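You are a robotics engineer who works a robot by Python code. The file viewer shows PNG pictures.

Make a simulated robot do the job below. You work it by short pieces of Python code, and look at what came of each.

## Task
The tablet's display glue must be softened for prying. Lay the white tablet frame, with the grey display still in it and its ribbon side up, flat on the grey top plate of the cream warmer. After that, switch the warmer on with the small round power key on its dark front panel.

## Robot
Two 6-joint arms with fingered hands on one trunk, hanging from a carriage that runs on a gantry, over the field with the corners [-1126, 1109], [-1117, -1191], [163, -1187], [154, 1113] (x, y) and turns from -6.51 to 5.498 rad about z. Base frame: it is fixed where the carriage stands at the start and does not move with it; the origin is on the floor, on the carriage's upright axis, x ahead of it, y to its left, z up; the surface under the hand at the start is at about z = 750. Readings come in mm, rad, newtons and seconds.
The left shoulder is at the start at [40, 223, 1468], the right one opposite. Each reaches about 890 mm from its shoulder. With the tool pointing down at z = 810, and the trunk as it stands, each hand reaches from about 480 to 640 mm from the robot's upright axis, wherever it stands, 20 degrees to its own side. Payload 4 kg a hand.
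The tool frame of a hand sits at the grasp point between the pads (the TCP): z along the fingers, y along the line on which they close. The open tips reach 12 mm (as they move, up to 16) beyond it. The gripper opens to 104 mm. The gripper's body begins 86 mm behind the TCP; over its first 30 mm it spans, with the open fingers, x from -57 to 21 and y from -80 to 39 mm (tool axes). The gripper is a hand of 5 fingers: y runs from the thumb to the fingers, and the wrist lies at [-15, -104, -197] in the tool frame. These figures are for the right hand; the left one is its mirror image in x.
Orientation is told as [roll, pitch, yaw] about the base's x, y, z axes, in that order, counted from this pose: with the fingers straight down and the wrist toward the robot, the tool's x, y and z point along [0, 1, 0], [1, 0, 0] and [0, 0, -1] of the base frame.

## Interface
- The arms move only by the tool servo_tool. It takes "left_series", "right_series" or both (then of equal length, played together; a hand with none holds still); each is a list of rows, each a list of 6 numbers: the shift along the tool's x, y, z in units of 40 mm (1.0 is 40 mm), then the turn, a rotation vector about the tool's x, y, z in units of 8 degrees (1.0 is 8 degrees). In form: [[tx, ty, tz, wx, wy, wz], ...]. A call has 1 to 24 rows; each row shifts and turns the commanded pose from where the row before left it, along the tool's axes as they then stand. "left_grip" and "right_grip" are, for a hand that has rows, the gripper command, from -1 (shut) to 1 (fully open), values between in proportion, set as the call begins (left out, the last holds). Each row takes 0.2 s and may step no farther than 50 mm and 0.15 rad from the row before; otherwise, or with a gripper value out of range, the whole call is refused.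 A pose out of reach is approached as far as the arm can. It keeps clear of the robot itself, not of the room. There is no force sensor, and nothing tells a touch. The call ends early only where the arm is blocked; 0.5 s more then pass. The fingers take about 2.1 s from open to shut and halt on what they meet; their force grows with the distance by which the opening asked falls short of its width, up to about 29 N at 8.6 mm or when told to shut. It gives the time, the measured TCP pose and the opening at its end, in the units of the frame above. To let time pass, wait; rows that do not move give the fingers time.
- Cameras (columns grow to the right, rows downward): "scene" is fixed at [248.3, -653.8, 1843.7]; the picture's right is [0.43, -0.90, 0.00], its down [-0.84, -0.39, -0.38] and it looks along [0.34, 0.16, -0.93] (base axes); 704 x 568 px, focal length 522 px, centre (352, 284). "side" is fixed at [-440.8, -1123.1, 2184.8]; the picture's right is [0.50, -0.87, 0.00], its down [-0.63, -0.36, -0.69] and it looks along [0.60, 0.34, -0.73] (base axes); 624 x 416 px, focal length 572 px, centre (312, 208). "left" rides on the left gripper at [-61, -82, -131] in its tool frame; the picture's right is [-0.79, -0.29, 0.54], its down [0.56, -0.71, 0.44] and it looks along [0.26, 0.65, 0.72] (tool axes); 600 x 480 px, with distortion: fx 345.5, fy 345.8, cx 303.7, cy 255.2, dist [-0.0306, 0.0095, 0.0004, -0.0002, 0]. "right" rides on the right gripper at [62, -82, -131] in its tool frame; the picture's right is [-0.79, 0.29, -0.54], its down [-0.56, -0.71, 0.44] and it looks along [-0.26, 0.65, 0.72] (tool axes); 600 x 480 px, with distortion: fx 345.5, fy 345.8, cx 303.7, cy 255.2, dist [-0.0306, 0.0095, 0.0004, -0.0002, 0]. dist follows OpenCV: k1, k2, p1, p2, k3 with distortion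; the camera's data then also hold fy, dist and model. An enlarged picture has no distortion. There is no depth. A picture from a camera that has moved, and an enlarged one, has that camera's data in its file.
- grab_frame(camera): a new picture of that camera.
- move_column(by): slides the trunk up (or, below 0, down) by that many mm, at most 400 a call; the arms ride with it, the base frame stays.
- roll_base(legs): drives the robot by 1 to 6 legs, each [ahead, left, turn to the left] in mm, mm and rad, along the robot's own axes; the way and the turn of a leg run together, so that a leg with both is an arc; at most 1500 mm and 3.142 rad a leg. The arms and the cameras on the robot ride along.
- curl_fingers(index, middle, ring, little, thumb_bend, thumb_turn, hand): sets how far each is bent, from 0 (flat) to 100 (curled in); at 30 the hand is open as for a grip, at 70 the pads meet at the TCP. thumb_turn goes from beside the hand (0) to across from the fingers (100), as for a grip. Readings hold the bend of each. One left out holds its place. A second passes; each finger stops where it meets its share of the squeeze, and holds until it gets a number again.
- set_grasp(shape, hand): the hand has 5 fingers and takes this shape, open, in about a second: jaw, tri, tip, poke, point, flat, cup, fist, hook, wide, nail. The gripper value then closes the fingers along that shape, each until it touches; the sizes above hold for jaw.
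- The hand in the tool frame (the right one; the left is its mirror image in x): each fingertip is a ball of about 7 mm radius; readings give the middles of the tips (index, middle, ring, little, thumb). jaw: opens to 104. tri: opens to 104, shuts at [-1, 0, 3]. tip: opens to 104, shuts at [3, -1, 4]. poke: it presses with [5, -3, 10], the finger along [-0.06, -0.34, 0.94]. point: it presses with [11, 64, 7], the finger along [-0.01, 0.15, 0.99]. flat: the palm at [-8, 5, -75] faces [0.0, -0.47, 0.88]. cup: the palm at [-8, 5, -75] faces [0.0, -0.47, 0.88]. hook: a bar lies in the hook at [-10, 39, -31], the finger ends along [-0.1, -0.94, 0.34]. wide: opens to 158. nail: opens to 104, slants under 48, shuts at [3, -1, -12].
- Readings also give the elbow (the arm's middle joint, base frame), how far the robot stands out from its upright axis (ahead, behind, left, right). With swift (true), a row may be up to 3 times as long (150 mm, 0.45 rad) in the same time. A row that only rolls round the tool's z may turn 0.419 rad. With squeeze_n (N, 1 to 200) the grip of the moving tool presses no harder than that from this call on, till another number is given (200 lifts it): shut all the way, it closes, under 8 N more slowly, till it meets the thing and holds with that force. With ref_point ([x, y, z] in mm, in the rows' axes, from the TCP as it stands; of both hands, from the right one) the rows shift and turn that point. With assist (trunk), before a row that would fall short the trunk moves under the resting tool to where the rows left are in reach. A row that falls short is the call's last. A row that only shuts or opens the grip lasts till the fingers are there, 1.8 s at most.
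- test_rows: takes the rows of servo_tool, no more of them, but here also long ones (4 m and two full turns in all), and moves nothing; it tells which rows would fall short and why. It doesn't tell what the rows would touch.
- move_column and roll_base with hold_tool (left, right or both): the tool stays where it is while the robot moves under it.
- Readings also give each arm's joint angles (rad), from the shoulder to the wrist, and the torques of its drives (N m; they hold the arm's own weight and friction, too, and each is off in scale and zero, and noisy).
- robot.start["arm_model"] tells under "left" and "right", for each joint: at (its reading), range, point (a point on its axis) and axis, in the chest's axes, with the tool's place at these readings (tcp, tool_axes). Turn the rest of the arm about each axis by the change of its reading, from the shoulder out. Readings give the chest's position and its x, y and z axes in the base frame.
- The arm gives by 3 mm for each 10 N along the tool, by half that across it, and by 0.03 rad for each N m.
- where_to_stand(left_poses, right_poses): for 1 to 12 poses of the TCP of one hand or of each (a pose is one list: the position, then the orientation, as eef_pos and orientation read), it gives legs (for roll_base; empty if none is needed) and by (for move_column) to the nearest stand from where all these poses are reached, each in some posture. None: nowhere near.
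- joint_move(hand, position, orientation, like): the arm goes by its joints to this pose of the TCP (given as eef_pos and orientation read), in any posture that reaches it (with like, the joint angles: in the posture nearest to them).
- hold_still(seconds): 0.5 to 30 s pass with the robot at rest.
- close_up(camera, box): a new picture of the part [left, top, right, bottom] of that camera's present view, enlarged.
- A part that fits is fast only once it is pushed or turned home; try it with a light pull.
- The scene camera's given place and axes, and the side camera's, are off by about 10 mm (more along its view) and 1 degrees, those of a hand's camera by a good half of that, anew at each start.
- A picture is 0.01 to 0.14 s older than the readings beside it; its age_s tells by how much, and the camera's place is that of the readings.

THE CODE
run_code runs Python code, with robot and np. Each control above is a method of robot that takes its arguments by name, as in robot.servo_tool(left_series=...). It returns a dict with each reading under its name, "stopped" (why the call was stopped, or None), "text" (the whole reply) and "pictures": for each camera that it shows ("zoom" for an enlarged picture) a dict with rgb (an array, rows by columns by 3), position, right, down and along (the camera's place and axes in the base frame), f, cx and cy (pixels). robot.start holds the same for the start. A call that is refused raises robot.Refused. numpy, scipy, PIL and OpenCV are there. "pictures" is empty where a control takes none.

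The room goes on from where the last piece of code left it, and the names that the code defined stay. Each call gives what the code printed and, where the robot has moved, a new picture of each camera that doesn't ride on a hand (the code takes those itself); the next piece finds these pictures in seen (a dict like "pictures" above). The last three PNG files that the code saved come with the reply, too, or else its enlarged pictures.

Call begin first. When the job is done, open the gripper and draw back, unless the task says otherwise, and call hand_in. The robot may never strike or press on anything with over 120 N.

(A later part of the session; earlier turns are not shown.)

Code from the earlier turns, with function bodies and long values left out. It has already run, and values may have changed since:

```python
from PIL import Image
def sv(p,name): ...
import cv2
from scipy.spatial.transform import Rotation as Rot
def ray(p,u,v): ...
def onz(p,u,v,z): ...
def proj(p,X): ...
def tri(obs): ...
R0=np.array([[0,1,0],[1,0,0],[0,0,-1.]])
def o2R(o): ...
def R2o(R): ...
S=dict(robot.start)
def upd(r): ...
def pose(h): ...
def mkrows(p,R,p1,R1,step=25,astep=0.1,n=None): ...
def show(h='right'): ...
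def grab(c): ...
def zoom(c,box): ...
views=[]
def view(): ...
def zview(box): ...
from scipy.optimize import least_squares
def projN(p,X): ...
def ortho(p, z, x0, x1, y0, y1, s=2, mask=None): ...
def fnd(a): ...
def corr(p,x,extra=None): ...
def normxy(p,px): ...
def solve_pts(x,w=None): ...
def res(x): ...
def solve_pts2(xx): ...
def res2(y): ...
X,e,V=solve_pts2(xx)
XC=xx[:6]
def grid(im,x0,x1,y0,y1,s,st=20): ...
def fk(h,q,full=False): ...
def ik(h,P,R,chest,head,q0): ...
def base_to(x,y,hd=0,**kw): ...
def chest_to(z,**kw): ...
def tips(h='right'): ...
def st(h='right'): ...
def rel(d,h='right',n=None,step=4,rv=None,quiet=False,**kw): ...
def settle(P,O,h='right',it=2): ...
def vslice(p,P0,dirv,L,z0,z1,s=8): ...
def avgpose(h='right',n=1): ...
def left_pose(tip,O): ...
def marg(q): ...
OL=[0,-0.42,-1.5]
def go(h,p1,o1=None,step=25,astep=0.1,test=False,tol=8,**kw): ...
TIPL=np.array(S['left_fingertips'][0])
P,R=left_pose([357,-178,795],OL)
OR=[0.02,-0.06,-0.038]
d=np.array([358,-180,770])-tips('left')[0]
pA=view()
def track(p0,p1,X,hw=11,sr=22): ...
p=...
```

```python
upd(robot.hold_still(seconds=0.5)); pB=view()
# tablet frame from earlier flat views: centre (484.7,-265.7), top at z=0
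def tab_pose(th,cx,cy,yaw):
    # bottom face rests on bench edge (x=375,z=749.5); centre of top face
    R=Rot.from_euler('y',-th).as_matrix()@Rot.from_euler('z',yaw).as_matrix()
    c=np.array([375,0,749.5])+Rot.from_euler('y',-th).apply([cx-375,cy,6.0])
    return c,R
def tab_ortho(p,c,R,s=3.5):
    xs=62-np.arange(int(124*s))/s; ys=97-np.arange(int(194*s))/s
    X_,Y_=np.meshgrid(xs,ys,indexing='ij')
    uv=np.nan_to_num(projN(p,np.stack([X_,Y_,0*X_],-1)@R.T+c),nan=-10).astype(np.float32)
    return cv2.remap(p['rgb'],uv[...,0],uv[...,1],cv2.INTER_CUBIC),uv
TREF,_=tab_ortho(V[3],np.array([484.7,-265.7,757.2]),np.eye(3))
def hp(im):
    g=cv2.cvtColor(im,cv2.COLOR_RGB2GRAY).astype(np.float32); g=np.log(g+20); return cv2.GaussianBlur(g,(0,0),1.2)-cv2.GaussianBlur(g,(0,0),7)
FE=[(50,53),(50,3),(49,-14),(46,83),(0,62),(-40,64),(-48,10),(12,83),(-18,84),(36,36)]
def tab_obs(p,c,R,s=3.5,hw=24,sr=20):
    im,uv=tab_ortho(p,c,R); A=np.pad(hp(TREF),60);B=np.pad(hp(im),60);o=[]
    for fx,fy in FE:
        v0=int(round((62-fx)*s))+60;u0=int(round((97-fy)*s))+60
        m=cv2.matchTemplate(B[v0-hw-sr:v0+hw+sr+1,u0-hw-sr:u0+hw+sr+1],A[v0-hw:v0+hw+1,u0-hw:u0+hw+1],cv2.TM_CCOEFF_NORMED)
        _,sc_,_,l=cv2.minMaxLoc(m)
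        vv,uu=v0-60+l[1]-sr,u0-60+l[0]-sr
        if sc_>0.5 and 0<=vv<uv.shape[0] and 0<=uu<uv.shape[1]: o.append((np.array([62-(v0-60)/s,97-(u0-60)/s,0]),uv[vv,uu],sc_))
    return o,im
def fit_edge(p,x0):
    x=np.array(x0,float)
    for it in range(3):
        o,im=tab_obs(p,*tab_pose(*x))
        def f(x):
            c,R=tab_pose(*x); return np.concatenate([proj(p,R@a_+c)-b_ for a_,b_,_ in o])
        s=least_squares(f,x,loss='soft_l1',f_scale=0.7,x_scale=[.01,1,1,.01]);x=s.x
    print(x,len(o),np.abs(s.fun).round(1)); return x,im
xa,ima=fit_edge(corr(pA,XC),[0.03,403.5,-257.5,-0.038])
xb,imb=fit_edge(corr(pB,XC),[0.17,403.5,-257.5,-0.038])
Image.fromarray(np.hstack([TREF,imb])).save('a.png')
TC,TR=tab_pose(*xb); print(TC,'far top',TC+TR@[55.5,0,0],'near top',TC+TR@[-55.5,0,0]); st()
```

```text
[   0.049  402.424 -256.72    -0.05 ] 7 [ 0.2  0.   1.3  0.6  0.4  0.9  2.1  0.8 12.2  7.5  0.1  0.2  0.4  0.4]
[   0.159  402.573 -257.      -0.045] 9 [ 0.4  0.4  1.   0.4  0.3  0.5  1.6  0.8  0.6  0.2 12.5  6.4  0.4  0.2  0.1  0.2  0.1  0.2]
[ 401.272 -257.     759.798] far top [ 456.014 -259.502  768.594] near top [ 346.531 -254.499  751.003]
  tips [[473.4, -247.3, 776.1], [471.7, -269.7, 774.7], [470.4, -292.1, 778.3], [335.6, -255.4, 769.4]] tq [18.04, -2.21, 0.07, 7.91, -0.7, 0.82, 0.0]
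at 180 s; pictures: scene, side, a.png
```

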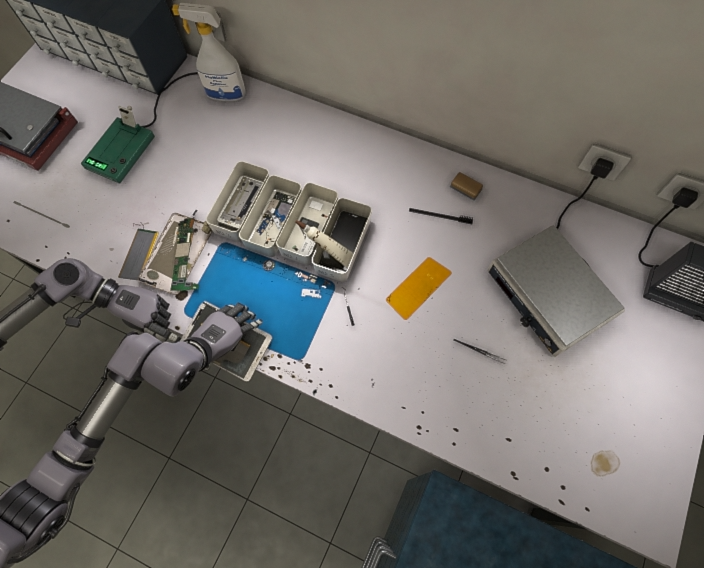

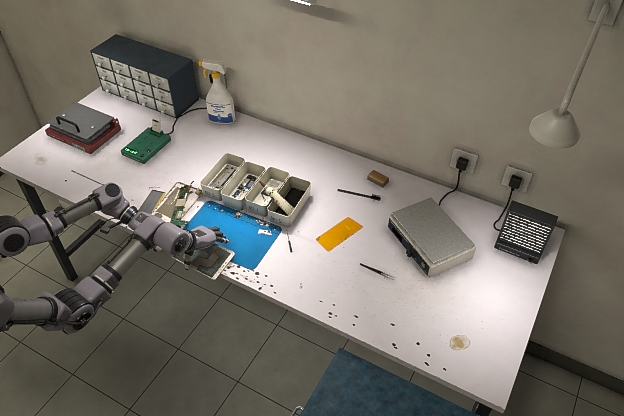

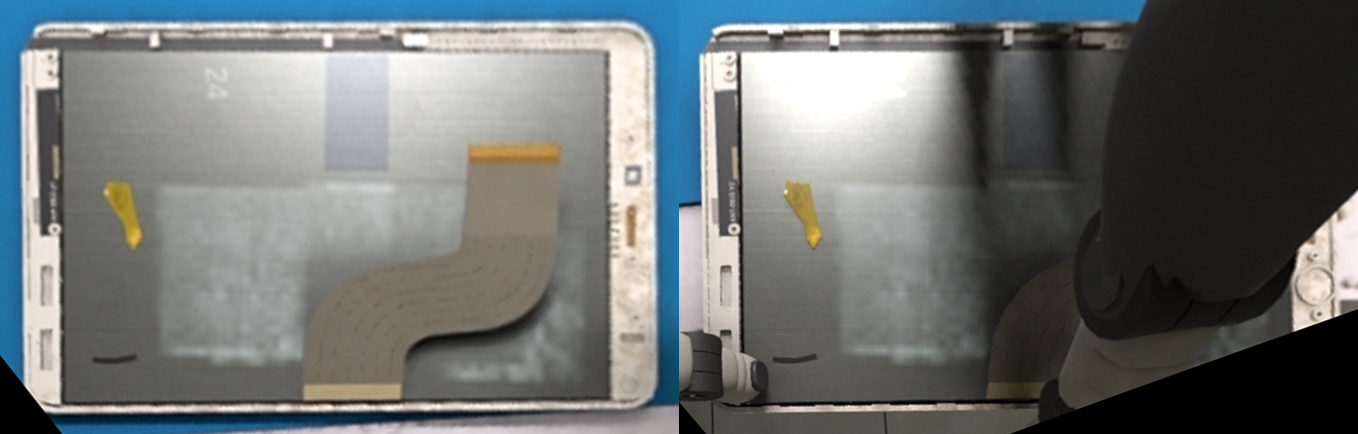

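```python
xg=xb.copy(); xg[0]=0.152
TC,TR=tab_pose(*xg); TC=TC+[0,0,0.9]
Rg=TR@Rot.from_euler('x',0.03).as_matrix()@R0
Pg=TC+TR@[0,4,-2.7]
print(Pg,R2o(Rg))
go('right',Pg+TR@[0,0,8],Rg,step=4,astep=0.03)
p,R=pose('right'); rel(Pg-p,n=4)
upd(robot.hold_still(seconds=0.5))
p=view(); xb2,imb=fit_edge(corr(p,XC),xb)
TC2,TR2=tab_pose(*xb2)
print('tips in tablet frame',((tips()-TC2)@TR2).round(1).tolist())
z=zview([270,180,410,300]); zc=corr(z,XC); im=z['rgb'].copy()
for t in tips()[:3]:
    u=proj(zc,t); rr=7*zc['f']/np.linalg.norm(t-zc['position']); cv2.circle(im,(int(u[0]),int(u[1])),int(rr),(255,0,0),1)
Image.fromarray(im).save('a.png'); sv(zoom('left',[240,120,380,260]),'b.png'); sv(zoom('side',[150,215,250,295]),'c.png')
```

```text
[ 401.934 -253.004  757.864] [ 0.037 -0.152 -0.046]
right t 181.2 pos [400.1, -252.3, 763.3] ori [0.036, -0.156, -0.045] w 123.3 stopped None
right t 182.2 pos [403.0, -253.0, 759.4] ori [0.036, -0.154, -0.045] w 123.3 stopped None
  tips [[471.0, -243.5, 772.4], [469.4, -265.9, 770.5], [467.6, -288.3, 773.7], [334.5, -250.4, 752.2]] tq [17.55, -1.85, 0.39, 7.99, -0.75, 0.97, 0.03]
[   0.177  401.67  -257.678   -0.044] 8 [ 1.   0.2  0.8  0.1  1.5  0.6  0.3  0.2 12.8  6.7  0.1  0.1  0.1  0.2  0.1  0.1]
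tips in tablet frame [[71.5, 17.1, -0.2], [70.6, -5.3, -1.8], [70.4, -27.8, 1.7], [65.4, -51.9, 18.8], [-66.0, 4.2, 3.9]]
at 183 s; pictures: scene, side, a.png, b.png, c.png
```

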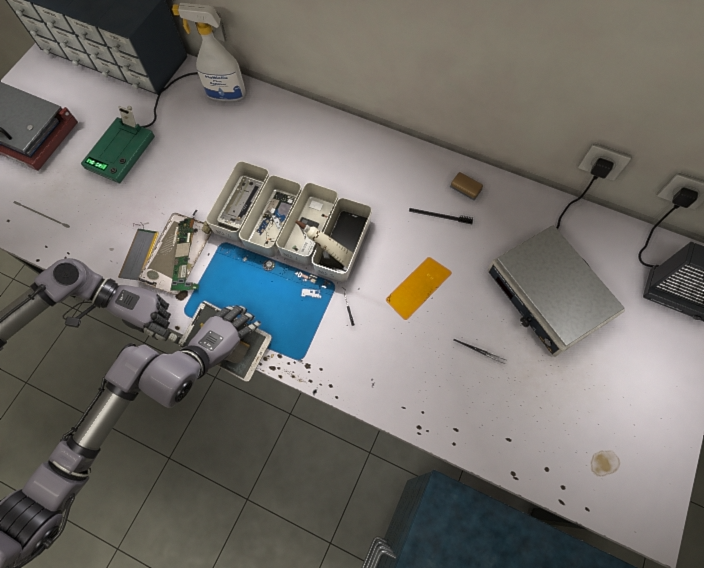

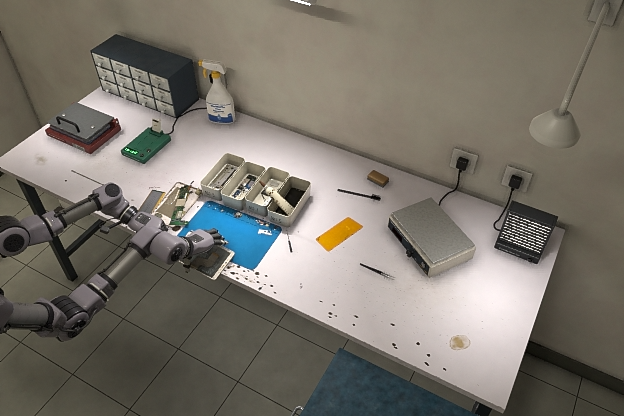

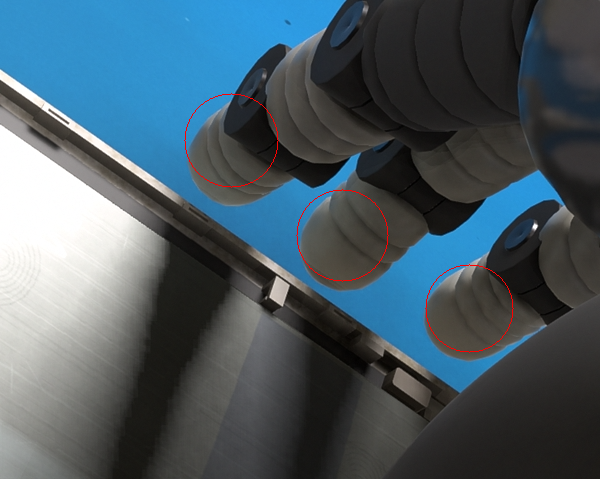

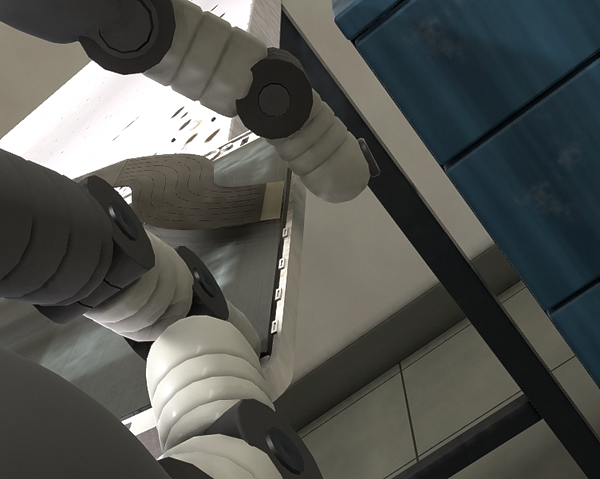

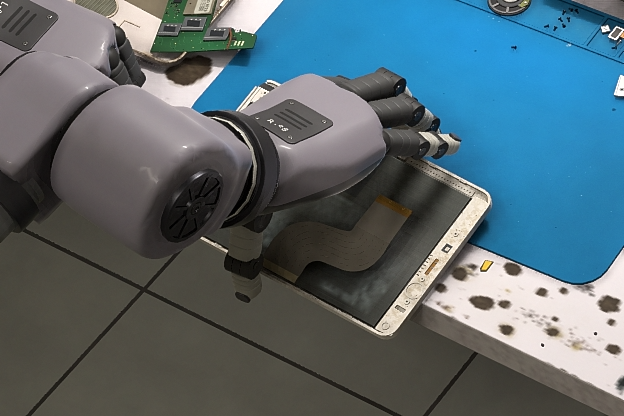

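```python
rel(TR2@[-2.3,0,-1.4],n=3,rv=[0,-0.026,0])
upd(robot.hold_still(seconds=0.5))
p=view(); xb2,imb=fit_edge(corr(p,XC),xb2)
TC2,TR2=tab_pose(*xb2)
print('tips in tablet frame',((tips()-TC2)@TR2).round(1).tolist())
def overlay_left(c,R,boxl=[250,130,370,250]):
    z=zoom('left',boxl); im=z['rgb'].copy()
    t=tips()[4];u=proj(z,t); rr=7*z['f']/np.linalg.norm(t-z['position']); cv2.circle(im,(int(u[0]),int(u[1])),int(rr),(255,0,0),1)
    ty=((t-c)@R)[1]
    for zz,col in ((0,(0,255,0)),(-6,(0,0,255))):
        cv2.line(im,tuple(proj(z,c+R@[-55.5,-85,zz]).astype(int).tolist()),tuple(proj(z,c+R@[-55.5,85,zz]).astype(int).tolist()),col,1)
        cv2.line(im,tuple(proj(z,c+R@[-75,ty,zz]).astype(int).tolist()),tuple(proj(z,c+R@[-45,ty,zz]).astype(int).tolist()),col,1)
    return im
Image.fromarray(overlay_left(TC2,TR2)).save('a.png'); sv(zview([270,180,410,300]),'b.png')
```

```text
right t 183.7 pos [398.9, -254.2, 756.9] ori [0.038, -0.182, -0.047] w 123.3 stopped None
  tips [[466.5, -244.9, 771.8], [464.9, -267.3, 769.9], [463.0, -289.6, 773.0], [330.7, -251.5, 747.8]] tq [16.77, -1.91, 0.12, 8.15, -0.63, 0.98, -0.02]
[   0.179  402.781 -257.694   -0.041] 7 [ 1.1  0.2  1.2  0.4  0.6  0.4 13.4  5.9  0.1  0.1  0.1  0.   0.5  0. ]
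tips in tablet frame [[65.9, 15.3, -0.4], [65.0, -7.1, -2.0], [64.6, -29.5, 1.4], [59.1, -53.7, 18.3], [-71.6, 3.0, 0.2]]
at 184 s; pictures: scene, side, a.png, b.png
```

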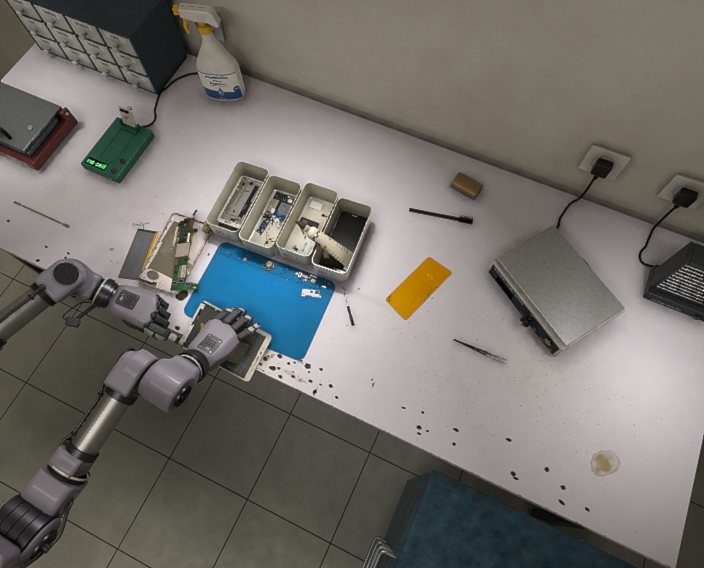

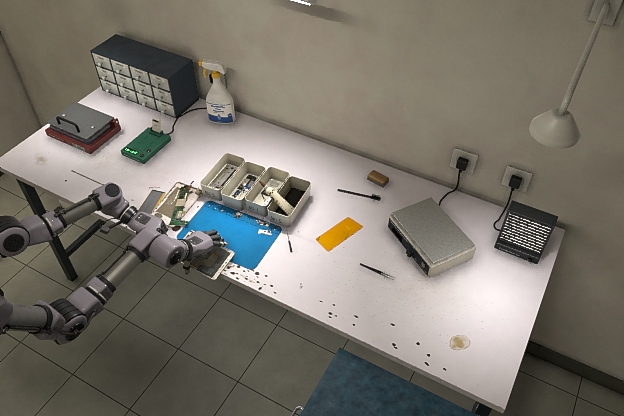

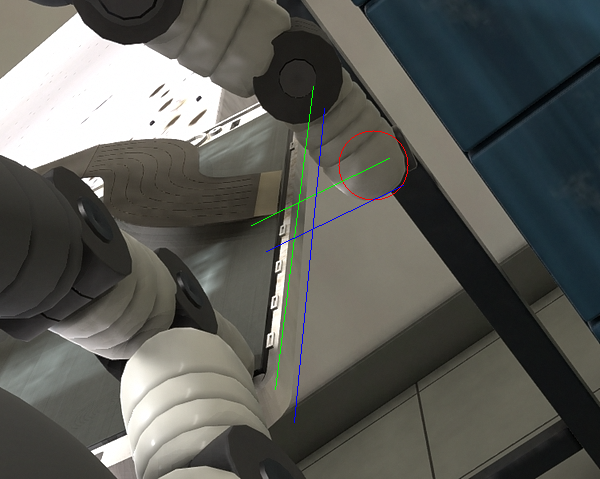

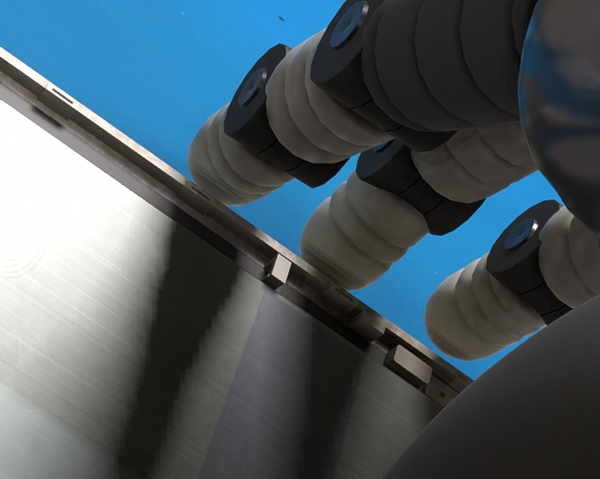

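```python
rel(TR2@[2.3,0,0.4],n=2)
r=upd(robot.servo_tool(right_series=[[0]*6]*6,right_grip=0.2,squeeze_n=18)); show(); st(); print(S['right_fingertips'],S['right_bend'])
upd(robot.hold_still(seconds=0.5))
p=view(); xb3,imb=fit_edge(corr(p,XC),xb2)
TC3,TR3=tab_pose(*xb3)
print('tips in tablet frame',((tips()-TC3)@TR3).round(1).tolist(),S['right_gripper_width'])
Image.fromarray(overlay_left(TC3,TR3)).save('a.png'); sv(zview([270,180,410,300]),'b.png'); sv(zoom('side',[150,215,250,295]),'c.png')
```

```text
right t 184.8 pos [401.1, -253.5, 757.1] ori [0.038, -0.182, -0.047] w 123.3 stopped None
  tips [[468.7, -244.2, 772.0], [467.1, -266.6, 770.1], [465.2, -288.9, 773.2], [332.9, -250.8, 748.0]] tq [17.0, -2.65, 0.0, 8.17, -0.78, 0.9, -0.03]
right t 186.8 pos [401.1, -254.5, 759.5] ori [0.038, -0.176, -0.046] w 105.6 stopped None
  tips [[459.9, -246.9, 767.6], [458.1, -267.3, 766.0], [456.9, -288.1, 768.6], [340.0, -252.1, 748.5]] tq [14.92, -2.33, 0.22, 6.89, -0.48, 0.57, -0.11]
[[10.2, 58.9, 2.6], [-10.3, 57.8, 3.3], [-31.0, 58.0, -0.1], [-52.7, 48.0, -15.8], [-0.4, -62.1, 0.1]] [30.0, 31.0, 31.0, 39.0, 36.0, 97.0]
[   0.139  400.412 -258.927   -0.064] 6 [ 1.3  0.3  0.9  0.3  0.7  0.3 13.7  6.1  0.3  0.2  0.3  0.4]
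tips in tablet frame [[60.0, 16.3, 0.7], [59.6, -4.6, -0.6], [60.1, -25.4, 2.1], [49.9, -47.8, 16.7], [-59.8, 3.5, -2.3]] 97.7
at 187 s; pictures: scene, side, a.png, b.png, c.png
```

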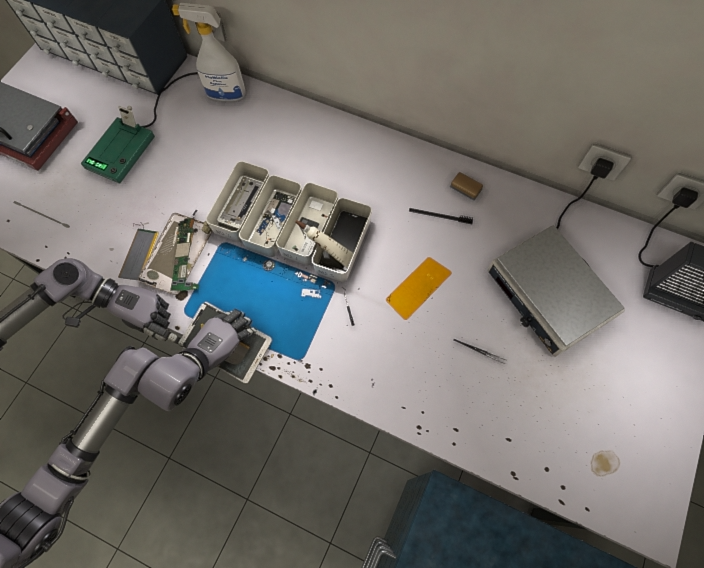

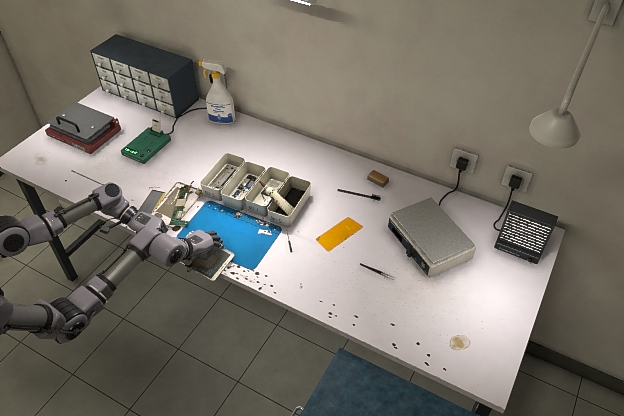

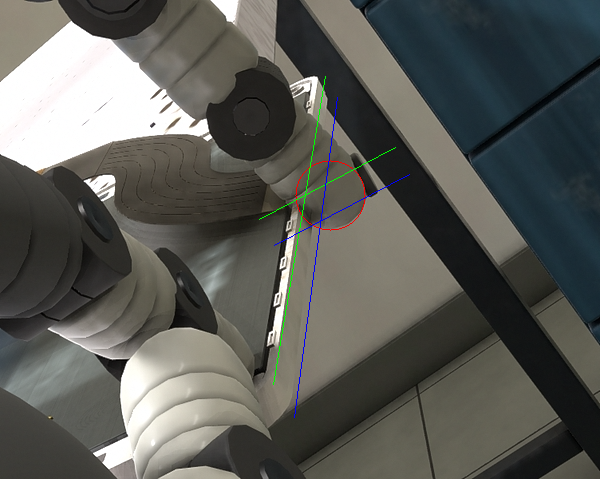

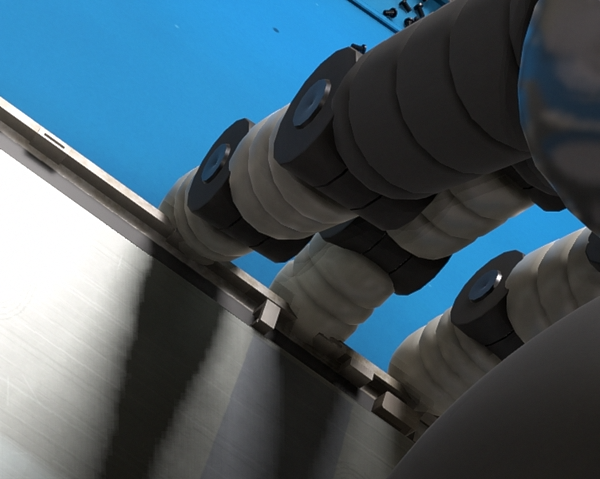

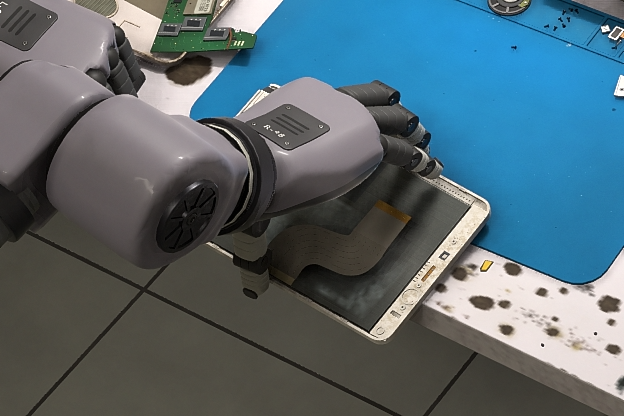

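```python
r=upd(robot.servo_tool(right_series=[[0]*6]*4,right_grip=0.53)); show()
rel([0,0,-1.8],n=3,rv=[0.02,0.02,-0.005])
upd(robot.hold_still(seconds=0.5))
FE=[f for f in FE if f!=(49,-14)]
p=view(); xb2,imb=fit_edge(corr(p,XC),xb3)
TC2,TR2=tab_pose(*xb2)
print('tips in tablet frame',((tips()-TC2)@TR2).round(1).tolist())
Image.fromarray(overlay_left(TC2,TR2)).save('a.png'); sv(zview([270,180,410,300]),'b.png'); Image.fromarray(np.hstack([TREF,imb])).save('c.png')
```

```text
right t 189.0 pos [400.0, -253.5, 757.7] ori [0.038, -0.181, -0.045] w 122.1 stopped None
right t 190.0 pos [401.2, -254.3, 758.1] ori [0.056, -0.164, -0.056] w 121.9 stopped None
  tips [[467.9, -245.0, 771.5], [467.7, -267.7, 769.8], [464.4, -290.8, 771.8], [333.5, -251.3, 751.7]] tq [16.06, -1.86, 0.04, 8.27, -0.61, 0.8, -0.06]
[   0.179  400.902 -258.013   -0.066] 7 [ 1.3  0.   1.2  0.3  0.6  0.5 13.8  5.9  0.1  0.   0.1  0.   0.4  0.3]
tips in tablet frame [[68.3, 17.7, -1.4], [69.3, -4.9, -3.1], [68.0, -28.2, -0.5], [64.9, -53.0, 17.5], [-66.8, 2.4, 3.5]]
at 191 s; pictures: scene, side, a.png, b.png, c.png
```

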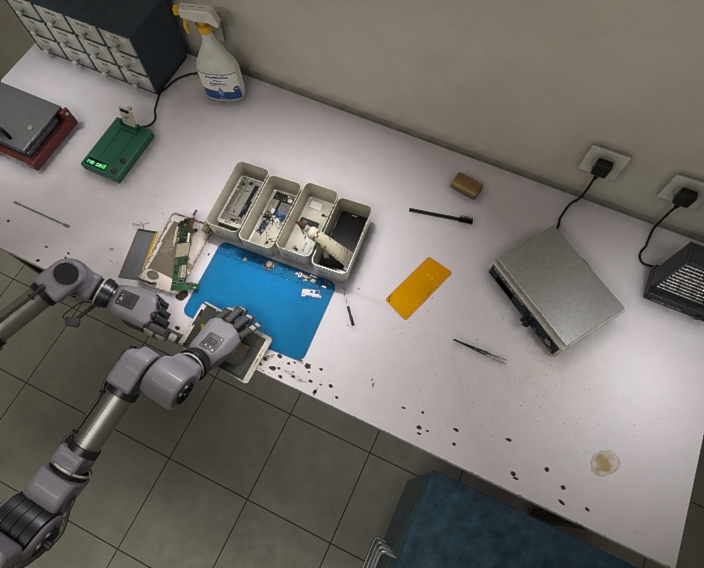

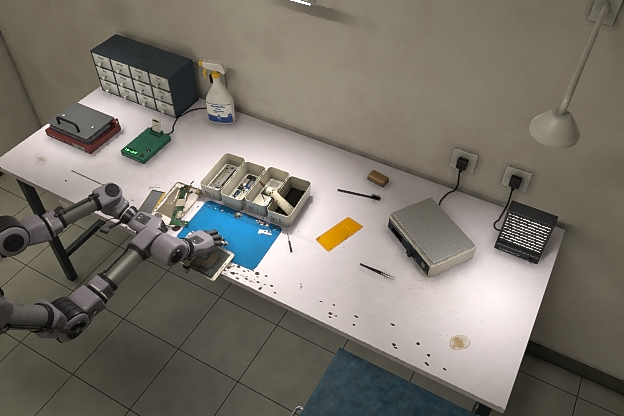

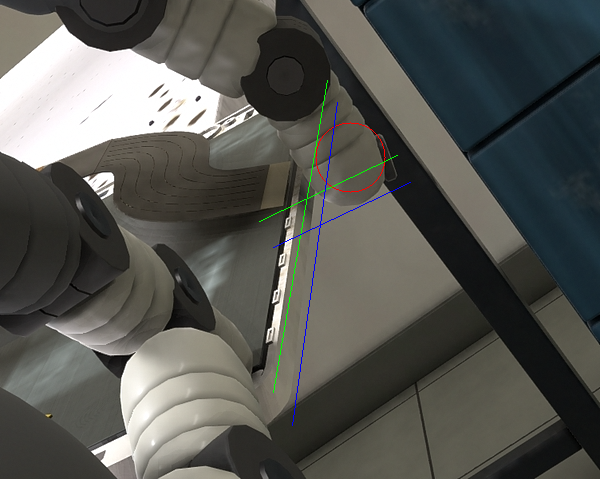

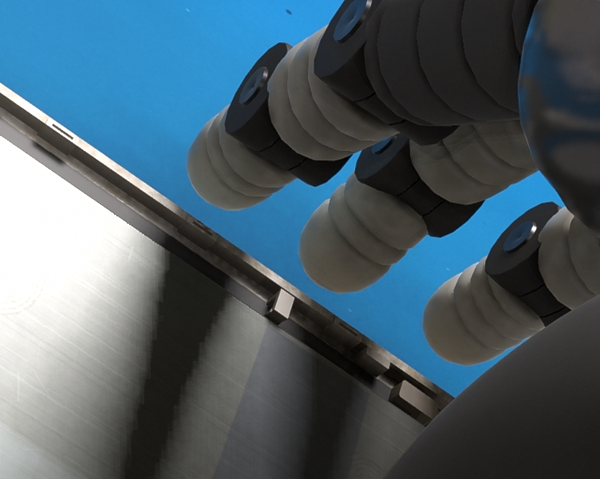

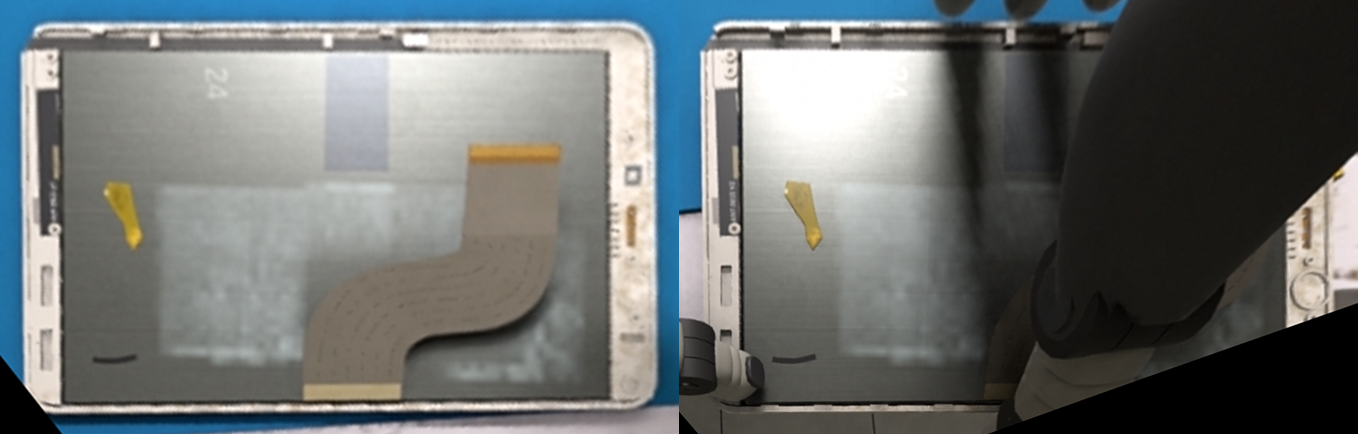

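```python
FE=[(50,53),(50,3),(46,83),(0,62),(-40,64),(-48,10),(12,83),(-18,84),(52,69),(-4,82),(10,64),(36,36),(-33,84)]
def fit6(p,c,R,verbose=True):
    for it in range(3):
        o,im=tab_obs(p,c,R,sr=14)
        def f(x):
            R_=Rot.from_rotvec(x[3:]).as_matrix()@R; return np.concatenate([proj(p,R_@a_+c+x[:3])-b_ for a_,b_,_ in o])
        s=least_squares(f,np.zeros(6),loss='cauchy',f_scale=0.5,x_scale=[1,1,1,.01,.01,.01])
        c=c+s.x[:3];R=Rot.from_rotvec(s.x[3:]).as_matrix()@R
    if verbose: print('fit6',c.round(1),Rot.from_matrix(R).as_euler('xyz'),len(o),np.abs(s.fun).round(1))
    return c,R,im
rel([0,0,-1.7],n=2,rv=[0,-0.008,0])
p=view(); c,R,im=fit6(corr(p,XC),TC2,TR2); print('tips in tablet frame',((tips()-c)@R).round(1).tolist())
r=upd(robot.servo_tool(right_series=[[0]*6]*6,right_grip=0.2,squeeze_n=16)); show(); st(); print(S['right_fingertips'],S['right_bend'])
upd(robot.hold_still(seconds=0.5))
p=view(); xb3,imb=fit_edge(corr(p,XC),xb2)
TC3,TR3=tab_pose(*xb3)
print('tips in tablet frame',((tips()-TC3)@TR3).round(1).tolist(),S['right_gripper_width'])
c,R,im=fit6(corr(p,XC),TC3,TR3); print('tips in tablet frame',((tips()-c)@R).round(1).tolist())
Image.fromarray(overlay_left(TC3,TR3)).save('a.png'); sv(zview([270,180,410,300]),'b.png'); sv(zoom('side',[150,215,250,295]),'c.png')
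```

```text
right t 191.4 pos [401.6, -253.7, 754.5] ori [0.058, -0.161, -0.055] w 121.9 stopped None
  tips [[468.3, -244.4, 767.7], [468.2, -267.0, 766.0], [464.9, -290.2, 767.9], [333.9, -250.7, 748.3]] tq [16.58, -1.89, -0.03, 8.0, -0.7, 1.0, -0.02]
fit6 [ 398.5 -258.5  760. ] [ 0.008 -0.157 -0.063] 10 [ 1.4  0.1  0.9  0.3  0.2  0.  10.6  4.3  0.   0.   0.2  0.1  0.5  0.5  0.1  0.   0.   0.1  7.6  9. ]
tips in tablet frame [[69.1, 18.4, -3.3], [70.1, -4.1, -5.0], [68.6, -27.5, -2.6], [65.1, -52.3, 15.2], [-66.0, 3.7, -1.5]]
right t 193.5 pos [401.3, -253.6, 754.6] ori [0.062, -0.167, -0.056] w 112.5 stopped None
  tips [[460.3, -246.2, 763.7], [459.6, -267.1, 762.0], [459.0, -288.4, 762.7], [340.7, -250.6, 744.5]] tq [17.08, -2.17, 0.33, 8.46, -0.7, 1.11, -0.06]
[[10.6, 59.2, 1.4], [-10.4, 59.4, 1.9], [-31.6, 60.1, 0.0], [-55.4, 53.6, -17.4], [-0.4, -61.5, -0.1]] [31.0, 30.0, 30.0, 31.0, 38.0, 98.0]
[   0.187  402.286 -259.059   -0.06 ] 10 [ 1.9  0.5  1.9  0.4  0.2  1.2 13.7  5.9  0.4  0.5  0.5  0.6  0.2  0.2  0.   0.   0.2  0.3 10.8 12.4]
tips in tablet frame [[59.9, 16.2, -7.4], [58.4, -4.5, -9.3], [59.2, -25.8, -8.5], [53.1, -50.5, 7.7], [-61.0, 5.2, -5.4]] 112.3
fit6 [ 400.  -259.2  761.6] [ 0.001 -0.184 -0.061] 10 [0.7 0.9 1.2 0.2 0.2 0.  9.  5.  0.1 0.1 0.  0.  0.1 0.5 0.1 0.  0.2 0.1 7.7 8.8]
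tips in tablet frame [[60.4, 16.4, -8.3], [58.8, -4.3, -10.5], [59.6, -25.6, -9.9], [53.5, -50.5, 6.0], [-60.5, 5.4, -6.8]]
at 194 s; pictures: scene, side, a.png, b.png, c.png
```

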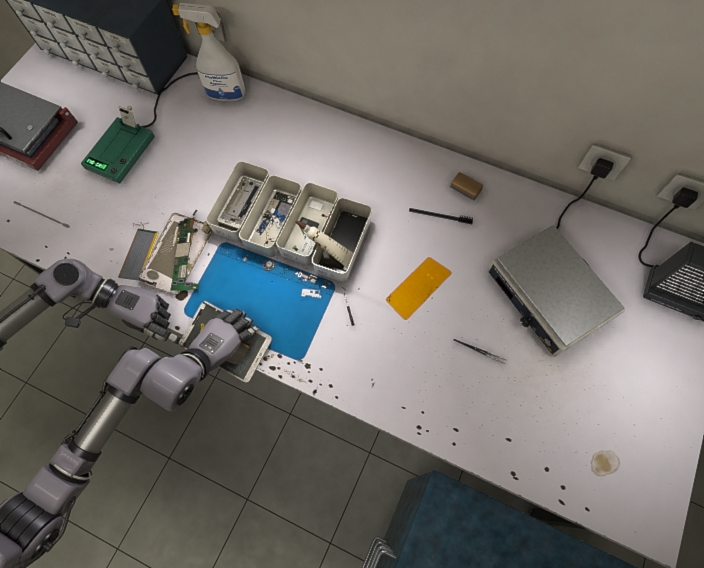

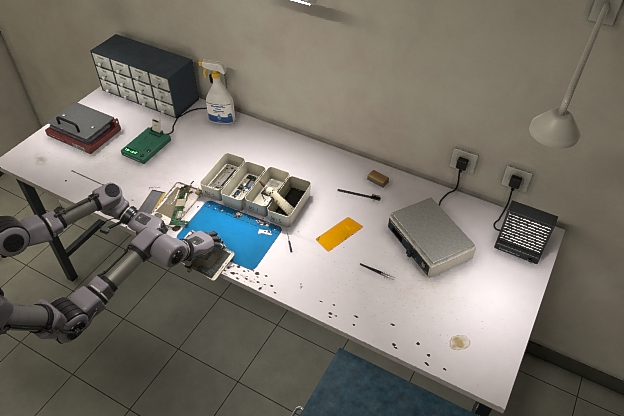

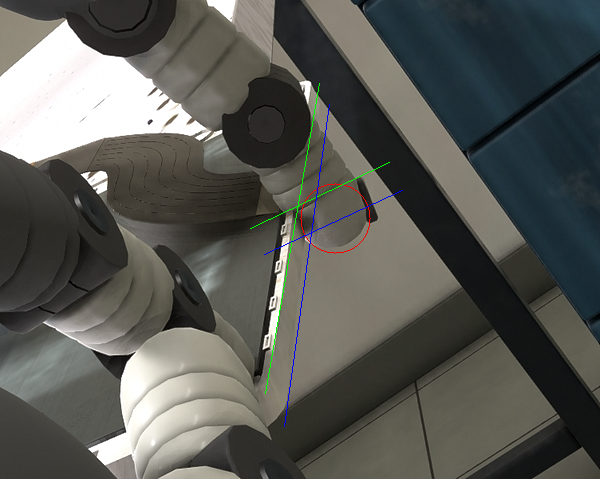

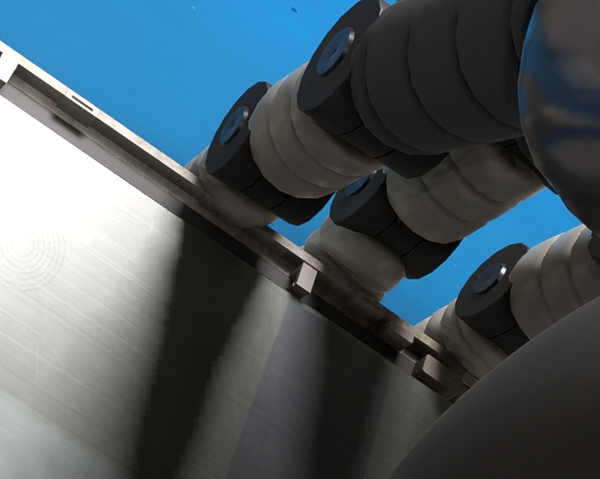

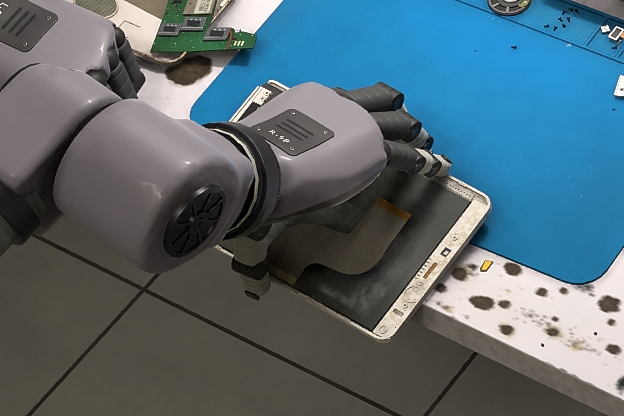

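```python
pG=views[-1]
rel([0,3,12],'left',n=4); rel([0,50,50],'left',n=4)
def slip(p0,p1):
    out=[]
    for f in [(50,3),(46,83),(0,62),(-40,64),(-48,10)]:
        X_=cG+RG@np.array([f[0],f[1],0]); d,dz,s_=track(p0,p1,X_); out.append((d.tolist(),dz))
    return out
cG,RG=c,R
p=view(); print(slip(pG,p))
rel([2,0,6],n=6); p=view(); print(slip(pG,p))
upd(robot.hold_still(seconds=3)); p=view(); print(slip(pG,p)); print(S['right_fingertips'],S['right_gripper_width'])
sv(p,'a.png'); sv(zoom('side',[150,215,250,295]),'c.png'); sv(grab('left'),'b.png')
```

```text
left t 195.2 pos [364.6, -115.3, 742.2] ori [0.001, -0.427, -1.501] w 0.0 stopped None
  tips [[357.1, -172.8, 767.9], [372.4, -83.5, 791.4], [388.6, -79.2, 795.3], [348.3, -133.0, 780.0]] tq [17.52, -4.61, -0.33, 8.05, 0.64, 0.45, 0.0]
left t 196.5 pos [366.1, -67.0, 792.8] ori [0.001, -0.427, -1.499] w 0.0 stopped None
  tips [[358.7, -124.5, 818.5], [373.9, -35.2, 842.0], [390.0, -30.8, 845.9], [349.8, -84.7, 830.6]] tq [15.76, -2.71, -0.33, 8.88, 0.63, 0.4, 0.07]
[([0.5, -0.75], 0.6), ([1.75, -1.25], 1.1), ([0.75, -2.0], 1.3), ([1.0, -3.0], 2.2), ([0.5, -9.0], 3.3)]
right t 198.2 pos [404.9, -254.2, 764.5] ori [0.053, -0.172, -0.058] w 90.5 stopped None
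  tips [[460.6, -246.3, 771.7], [461.9, -268.1, 772.2], [458.5, -288.2, 771.5], [350.4, -252.2, 753.0]] tq [13.01, -2.14, 0.08, 4.93, -0.53, 0.43, -0.16]
[([-2.5, 8.25], -4.9), ([-4.25, 5.5], -4.0), ([7.25, 12.75], -4.4), ([-14.25, 19.25], -16.6), ([-5.25, -14.0], 1.6)]
[([-21.5, -4.0], -8.1), ([11.0, -9.75], 8.1), ([13.5, 18.5], -5.4), ([-13.75, 10.75], -11.2), ([3.25, -22.0], 9.3)]
[[9.9, 53.8, 4.5], [-10.0, 54.8, 4.1], [-30.9, 54.1, 0.1], [-53.9, 51.9, -17.7], [1.4, -51.2, 3.1]] 91.2
at 202 s; pictures: scene, side, a.png, c.png, b.png
```

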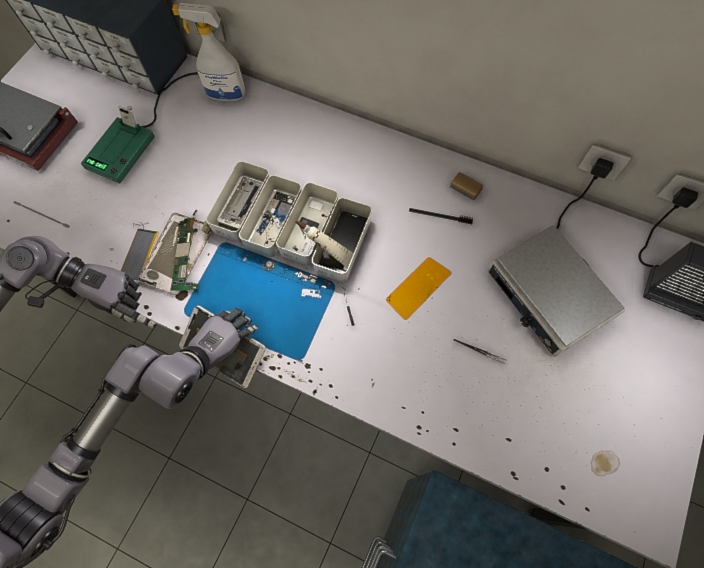

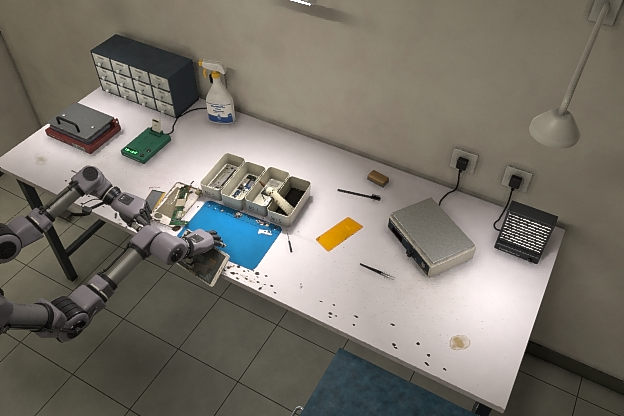

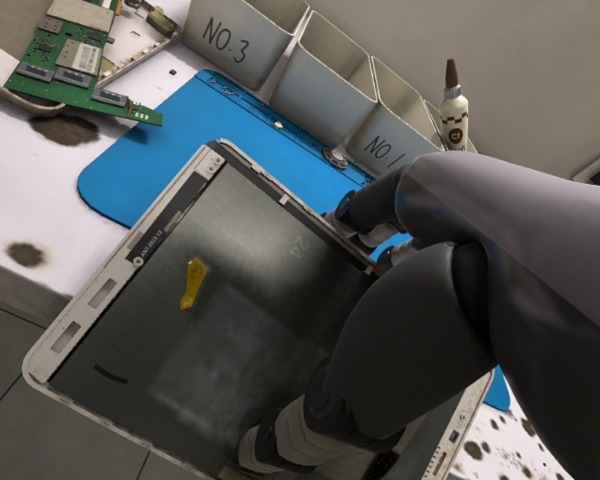

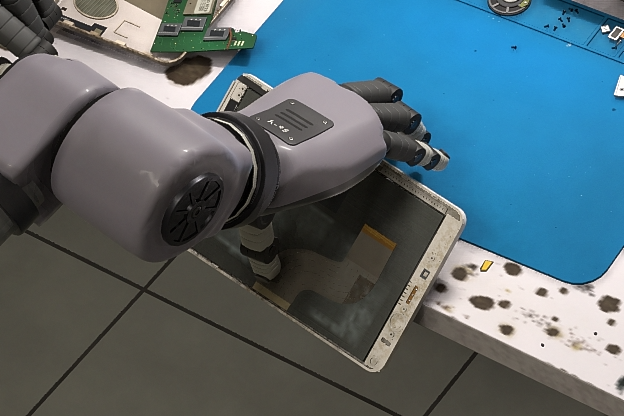

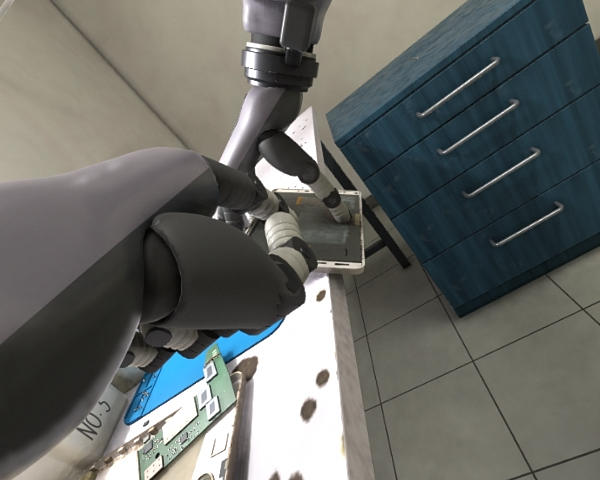

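```python
p=views[-1]; pc=corr(p,XC)
M=[((9.1,63.6),(197,262)),((-8.9,58.4),(186,307)),((-40.3,70.1),(95,367)),((-39.7,58.4),(127,381)),((50.6,52.7),(284,199)),((50.3,3.3),(369,270)),((-3.4,81.3),(138,261)),((12,-83.9),(454,437))]
def pnp(pc,M,c,R):
    def f(x):
        R_=Rot.from_rotvec(x[3:]).as_matrix()@R; return np.concatenate([proj(pc,R_@np.r_[a_,0]+c+x[:3])-b_ for a_,b_ in M])
    s=least_squares(f,np.zeros(6),x_scale=[1,1,1,.01,.01,.01]); print(s.fun.round(1))
    return c+s.x[:3],Rot.from_rotvec(s.x[3:]).as_matrix()@R
c,R=pnp(pc,M,np.array([390,-259,760.]),Rot.from_euler('y',-0.5).as_matrix())
print(c,Rot.from_matrix(R).as_euler('xyz'))
c,R,im=fit6(pc,c,R)
print('tips',tips().tolist());print('tips in tablet frame',((tips()-c)@R).round(1).tolist())
print('bench edge in tablet frame',((np.array([[375,-180,749.5],[375,-260,749.5],[375,-340,749.5]])-c)@R).round(1).tolist())
print('corners',[(c+R@[a_,b_,0]).round().tolist() for a_ in (55.5,-55.5) for b_ in (90,-90)])
show(); st(); print(S['right_bend'])
sv(zoom('left',[220,130,400,290]),'a.png'); sv(zoom('scene',[160,280,290,400]),'b.png'); sv(zview([280,160,440,300]),'c.png')
```

```text
[ 3.5  0.2 -4.   2.2  0.7 -1.3 -0.3  0.8  0.2 -0.6 -1.  -0.9  0.5 -0.5  0.2 -0.1]
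[ 384.444 -258.514  764.538] [ 0.106 -0.649 -0.155]
fit6 [ 384.3 -258.4  764.1] [ 0.096 -0.661 -0.156] 12 [0.8 0.5 0.1 0.2 0.8 0.1 0.7 0.5 0.  0.1 0.1 0.  0.  0.  0.7 0.1 0.  0.  1.1 0.1 0.4 0.3 0.  0. ]
tips [[457.9, -246.6, 765.5], [457.9, -266.6, 765.0], [455.6, -287.6, 767.7], [449.3, -311.2, 783.6], [353.9, -249.5, 749.0]]
tips in tablet frame [[56.8, 18.9, -44.4], [58.9, -1.0, -44.8], [61.4, -21.8, -41.3], [69.1, -44.7, -24.9], [-34.1, 4.7, 6.9]]
bench edge in tablet frame [[-25.9, 75.8, -5.7], [-16.1, -3.6, -5.7], [-6.2, -83.0, -5.8]]
corners [[436.0, -176.0, 805.0], [419.0, -355.0, 791.0], [350.0, -162.0, 737.0], [332.0, -341.0, 723.0]]
right t 201.3 pos [403.7, -253.8, 760.5] ori [0.055, -0.167, -0.055] w 91.2 stopped None
  tips [[457.9, -246.6, 765.5], [457.9, -266.6, 765.0], [455.6, -287.6, 767.7], [353.9, -249.5, 749.0]] tq [17.22, -2.14, 0.07, 7.77, -0.65, 0.98, -0.01]
[34.0, 33.0, 34.0, 34.0, 36.0, 98.0]
at 203 s; pictures: a.png, b.png, c.png
```

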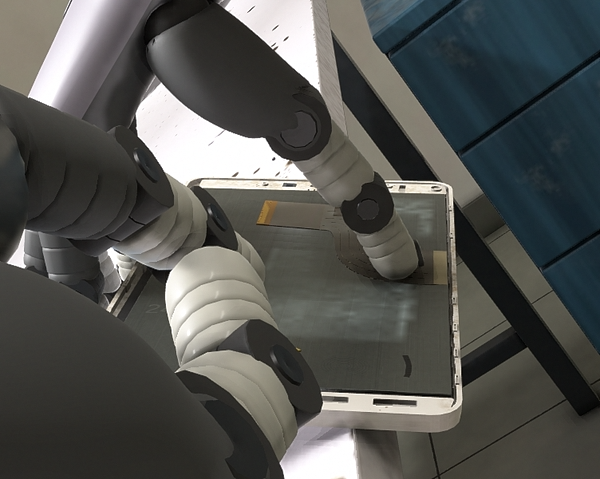

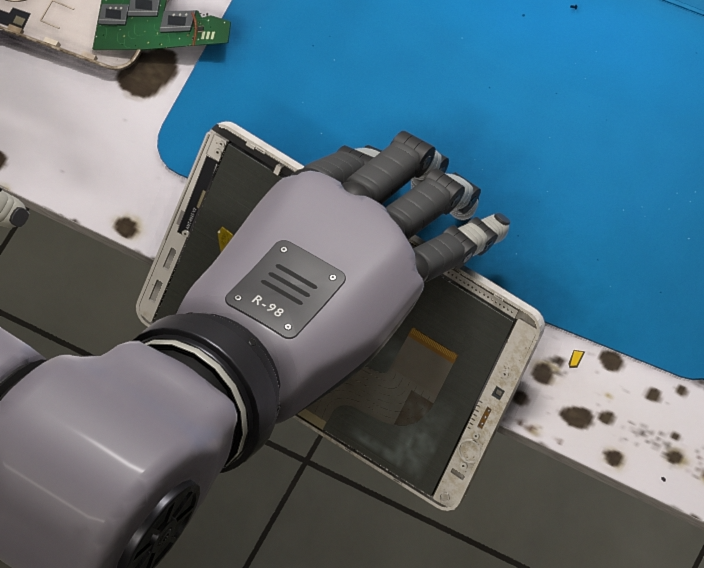

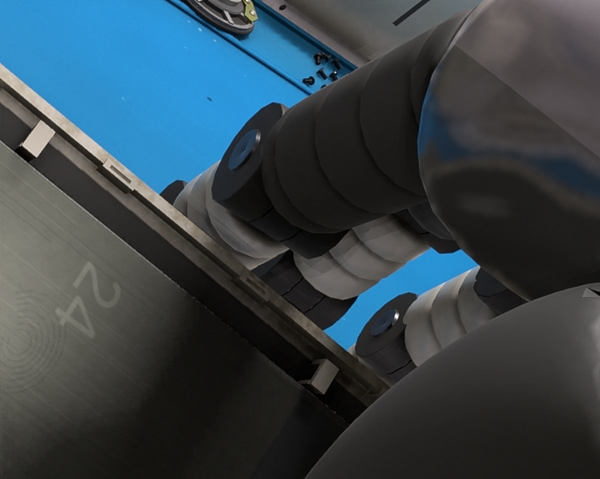

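```python
rel([3.5,0,11],n=7)
p=view(); sv(p,'a.png'); sv(zoom('side',[150,215,250,295]),'c.png'); sv(zoom('left',[220,130,400,290]),'b.png')
```

```text
right t 204.3 pos [406.2, -255.6, 773.3] ori [0.055, -0.167, -0.057] w 90.6 stopped None
  tips [[460.4, -248.5, 778.3], [460.4, -268.5, 777.8], [458.0, -289.5, 780.5], [354.6, -251.4, 761.6]] tq [17.23, -1.95, 0.36, 8.19, -0.75, 0.81, -0.02]
at 204 s; pictures: scene, side, a.png, c.png, b.png
```

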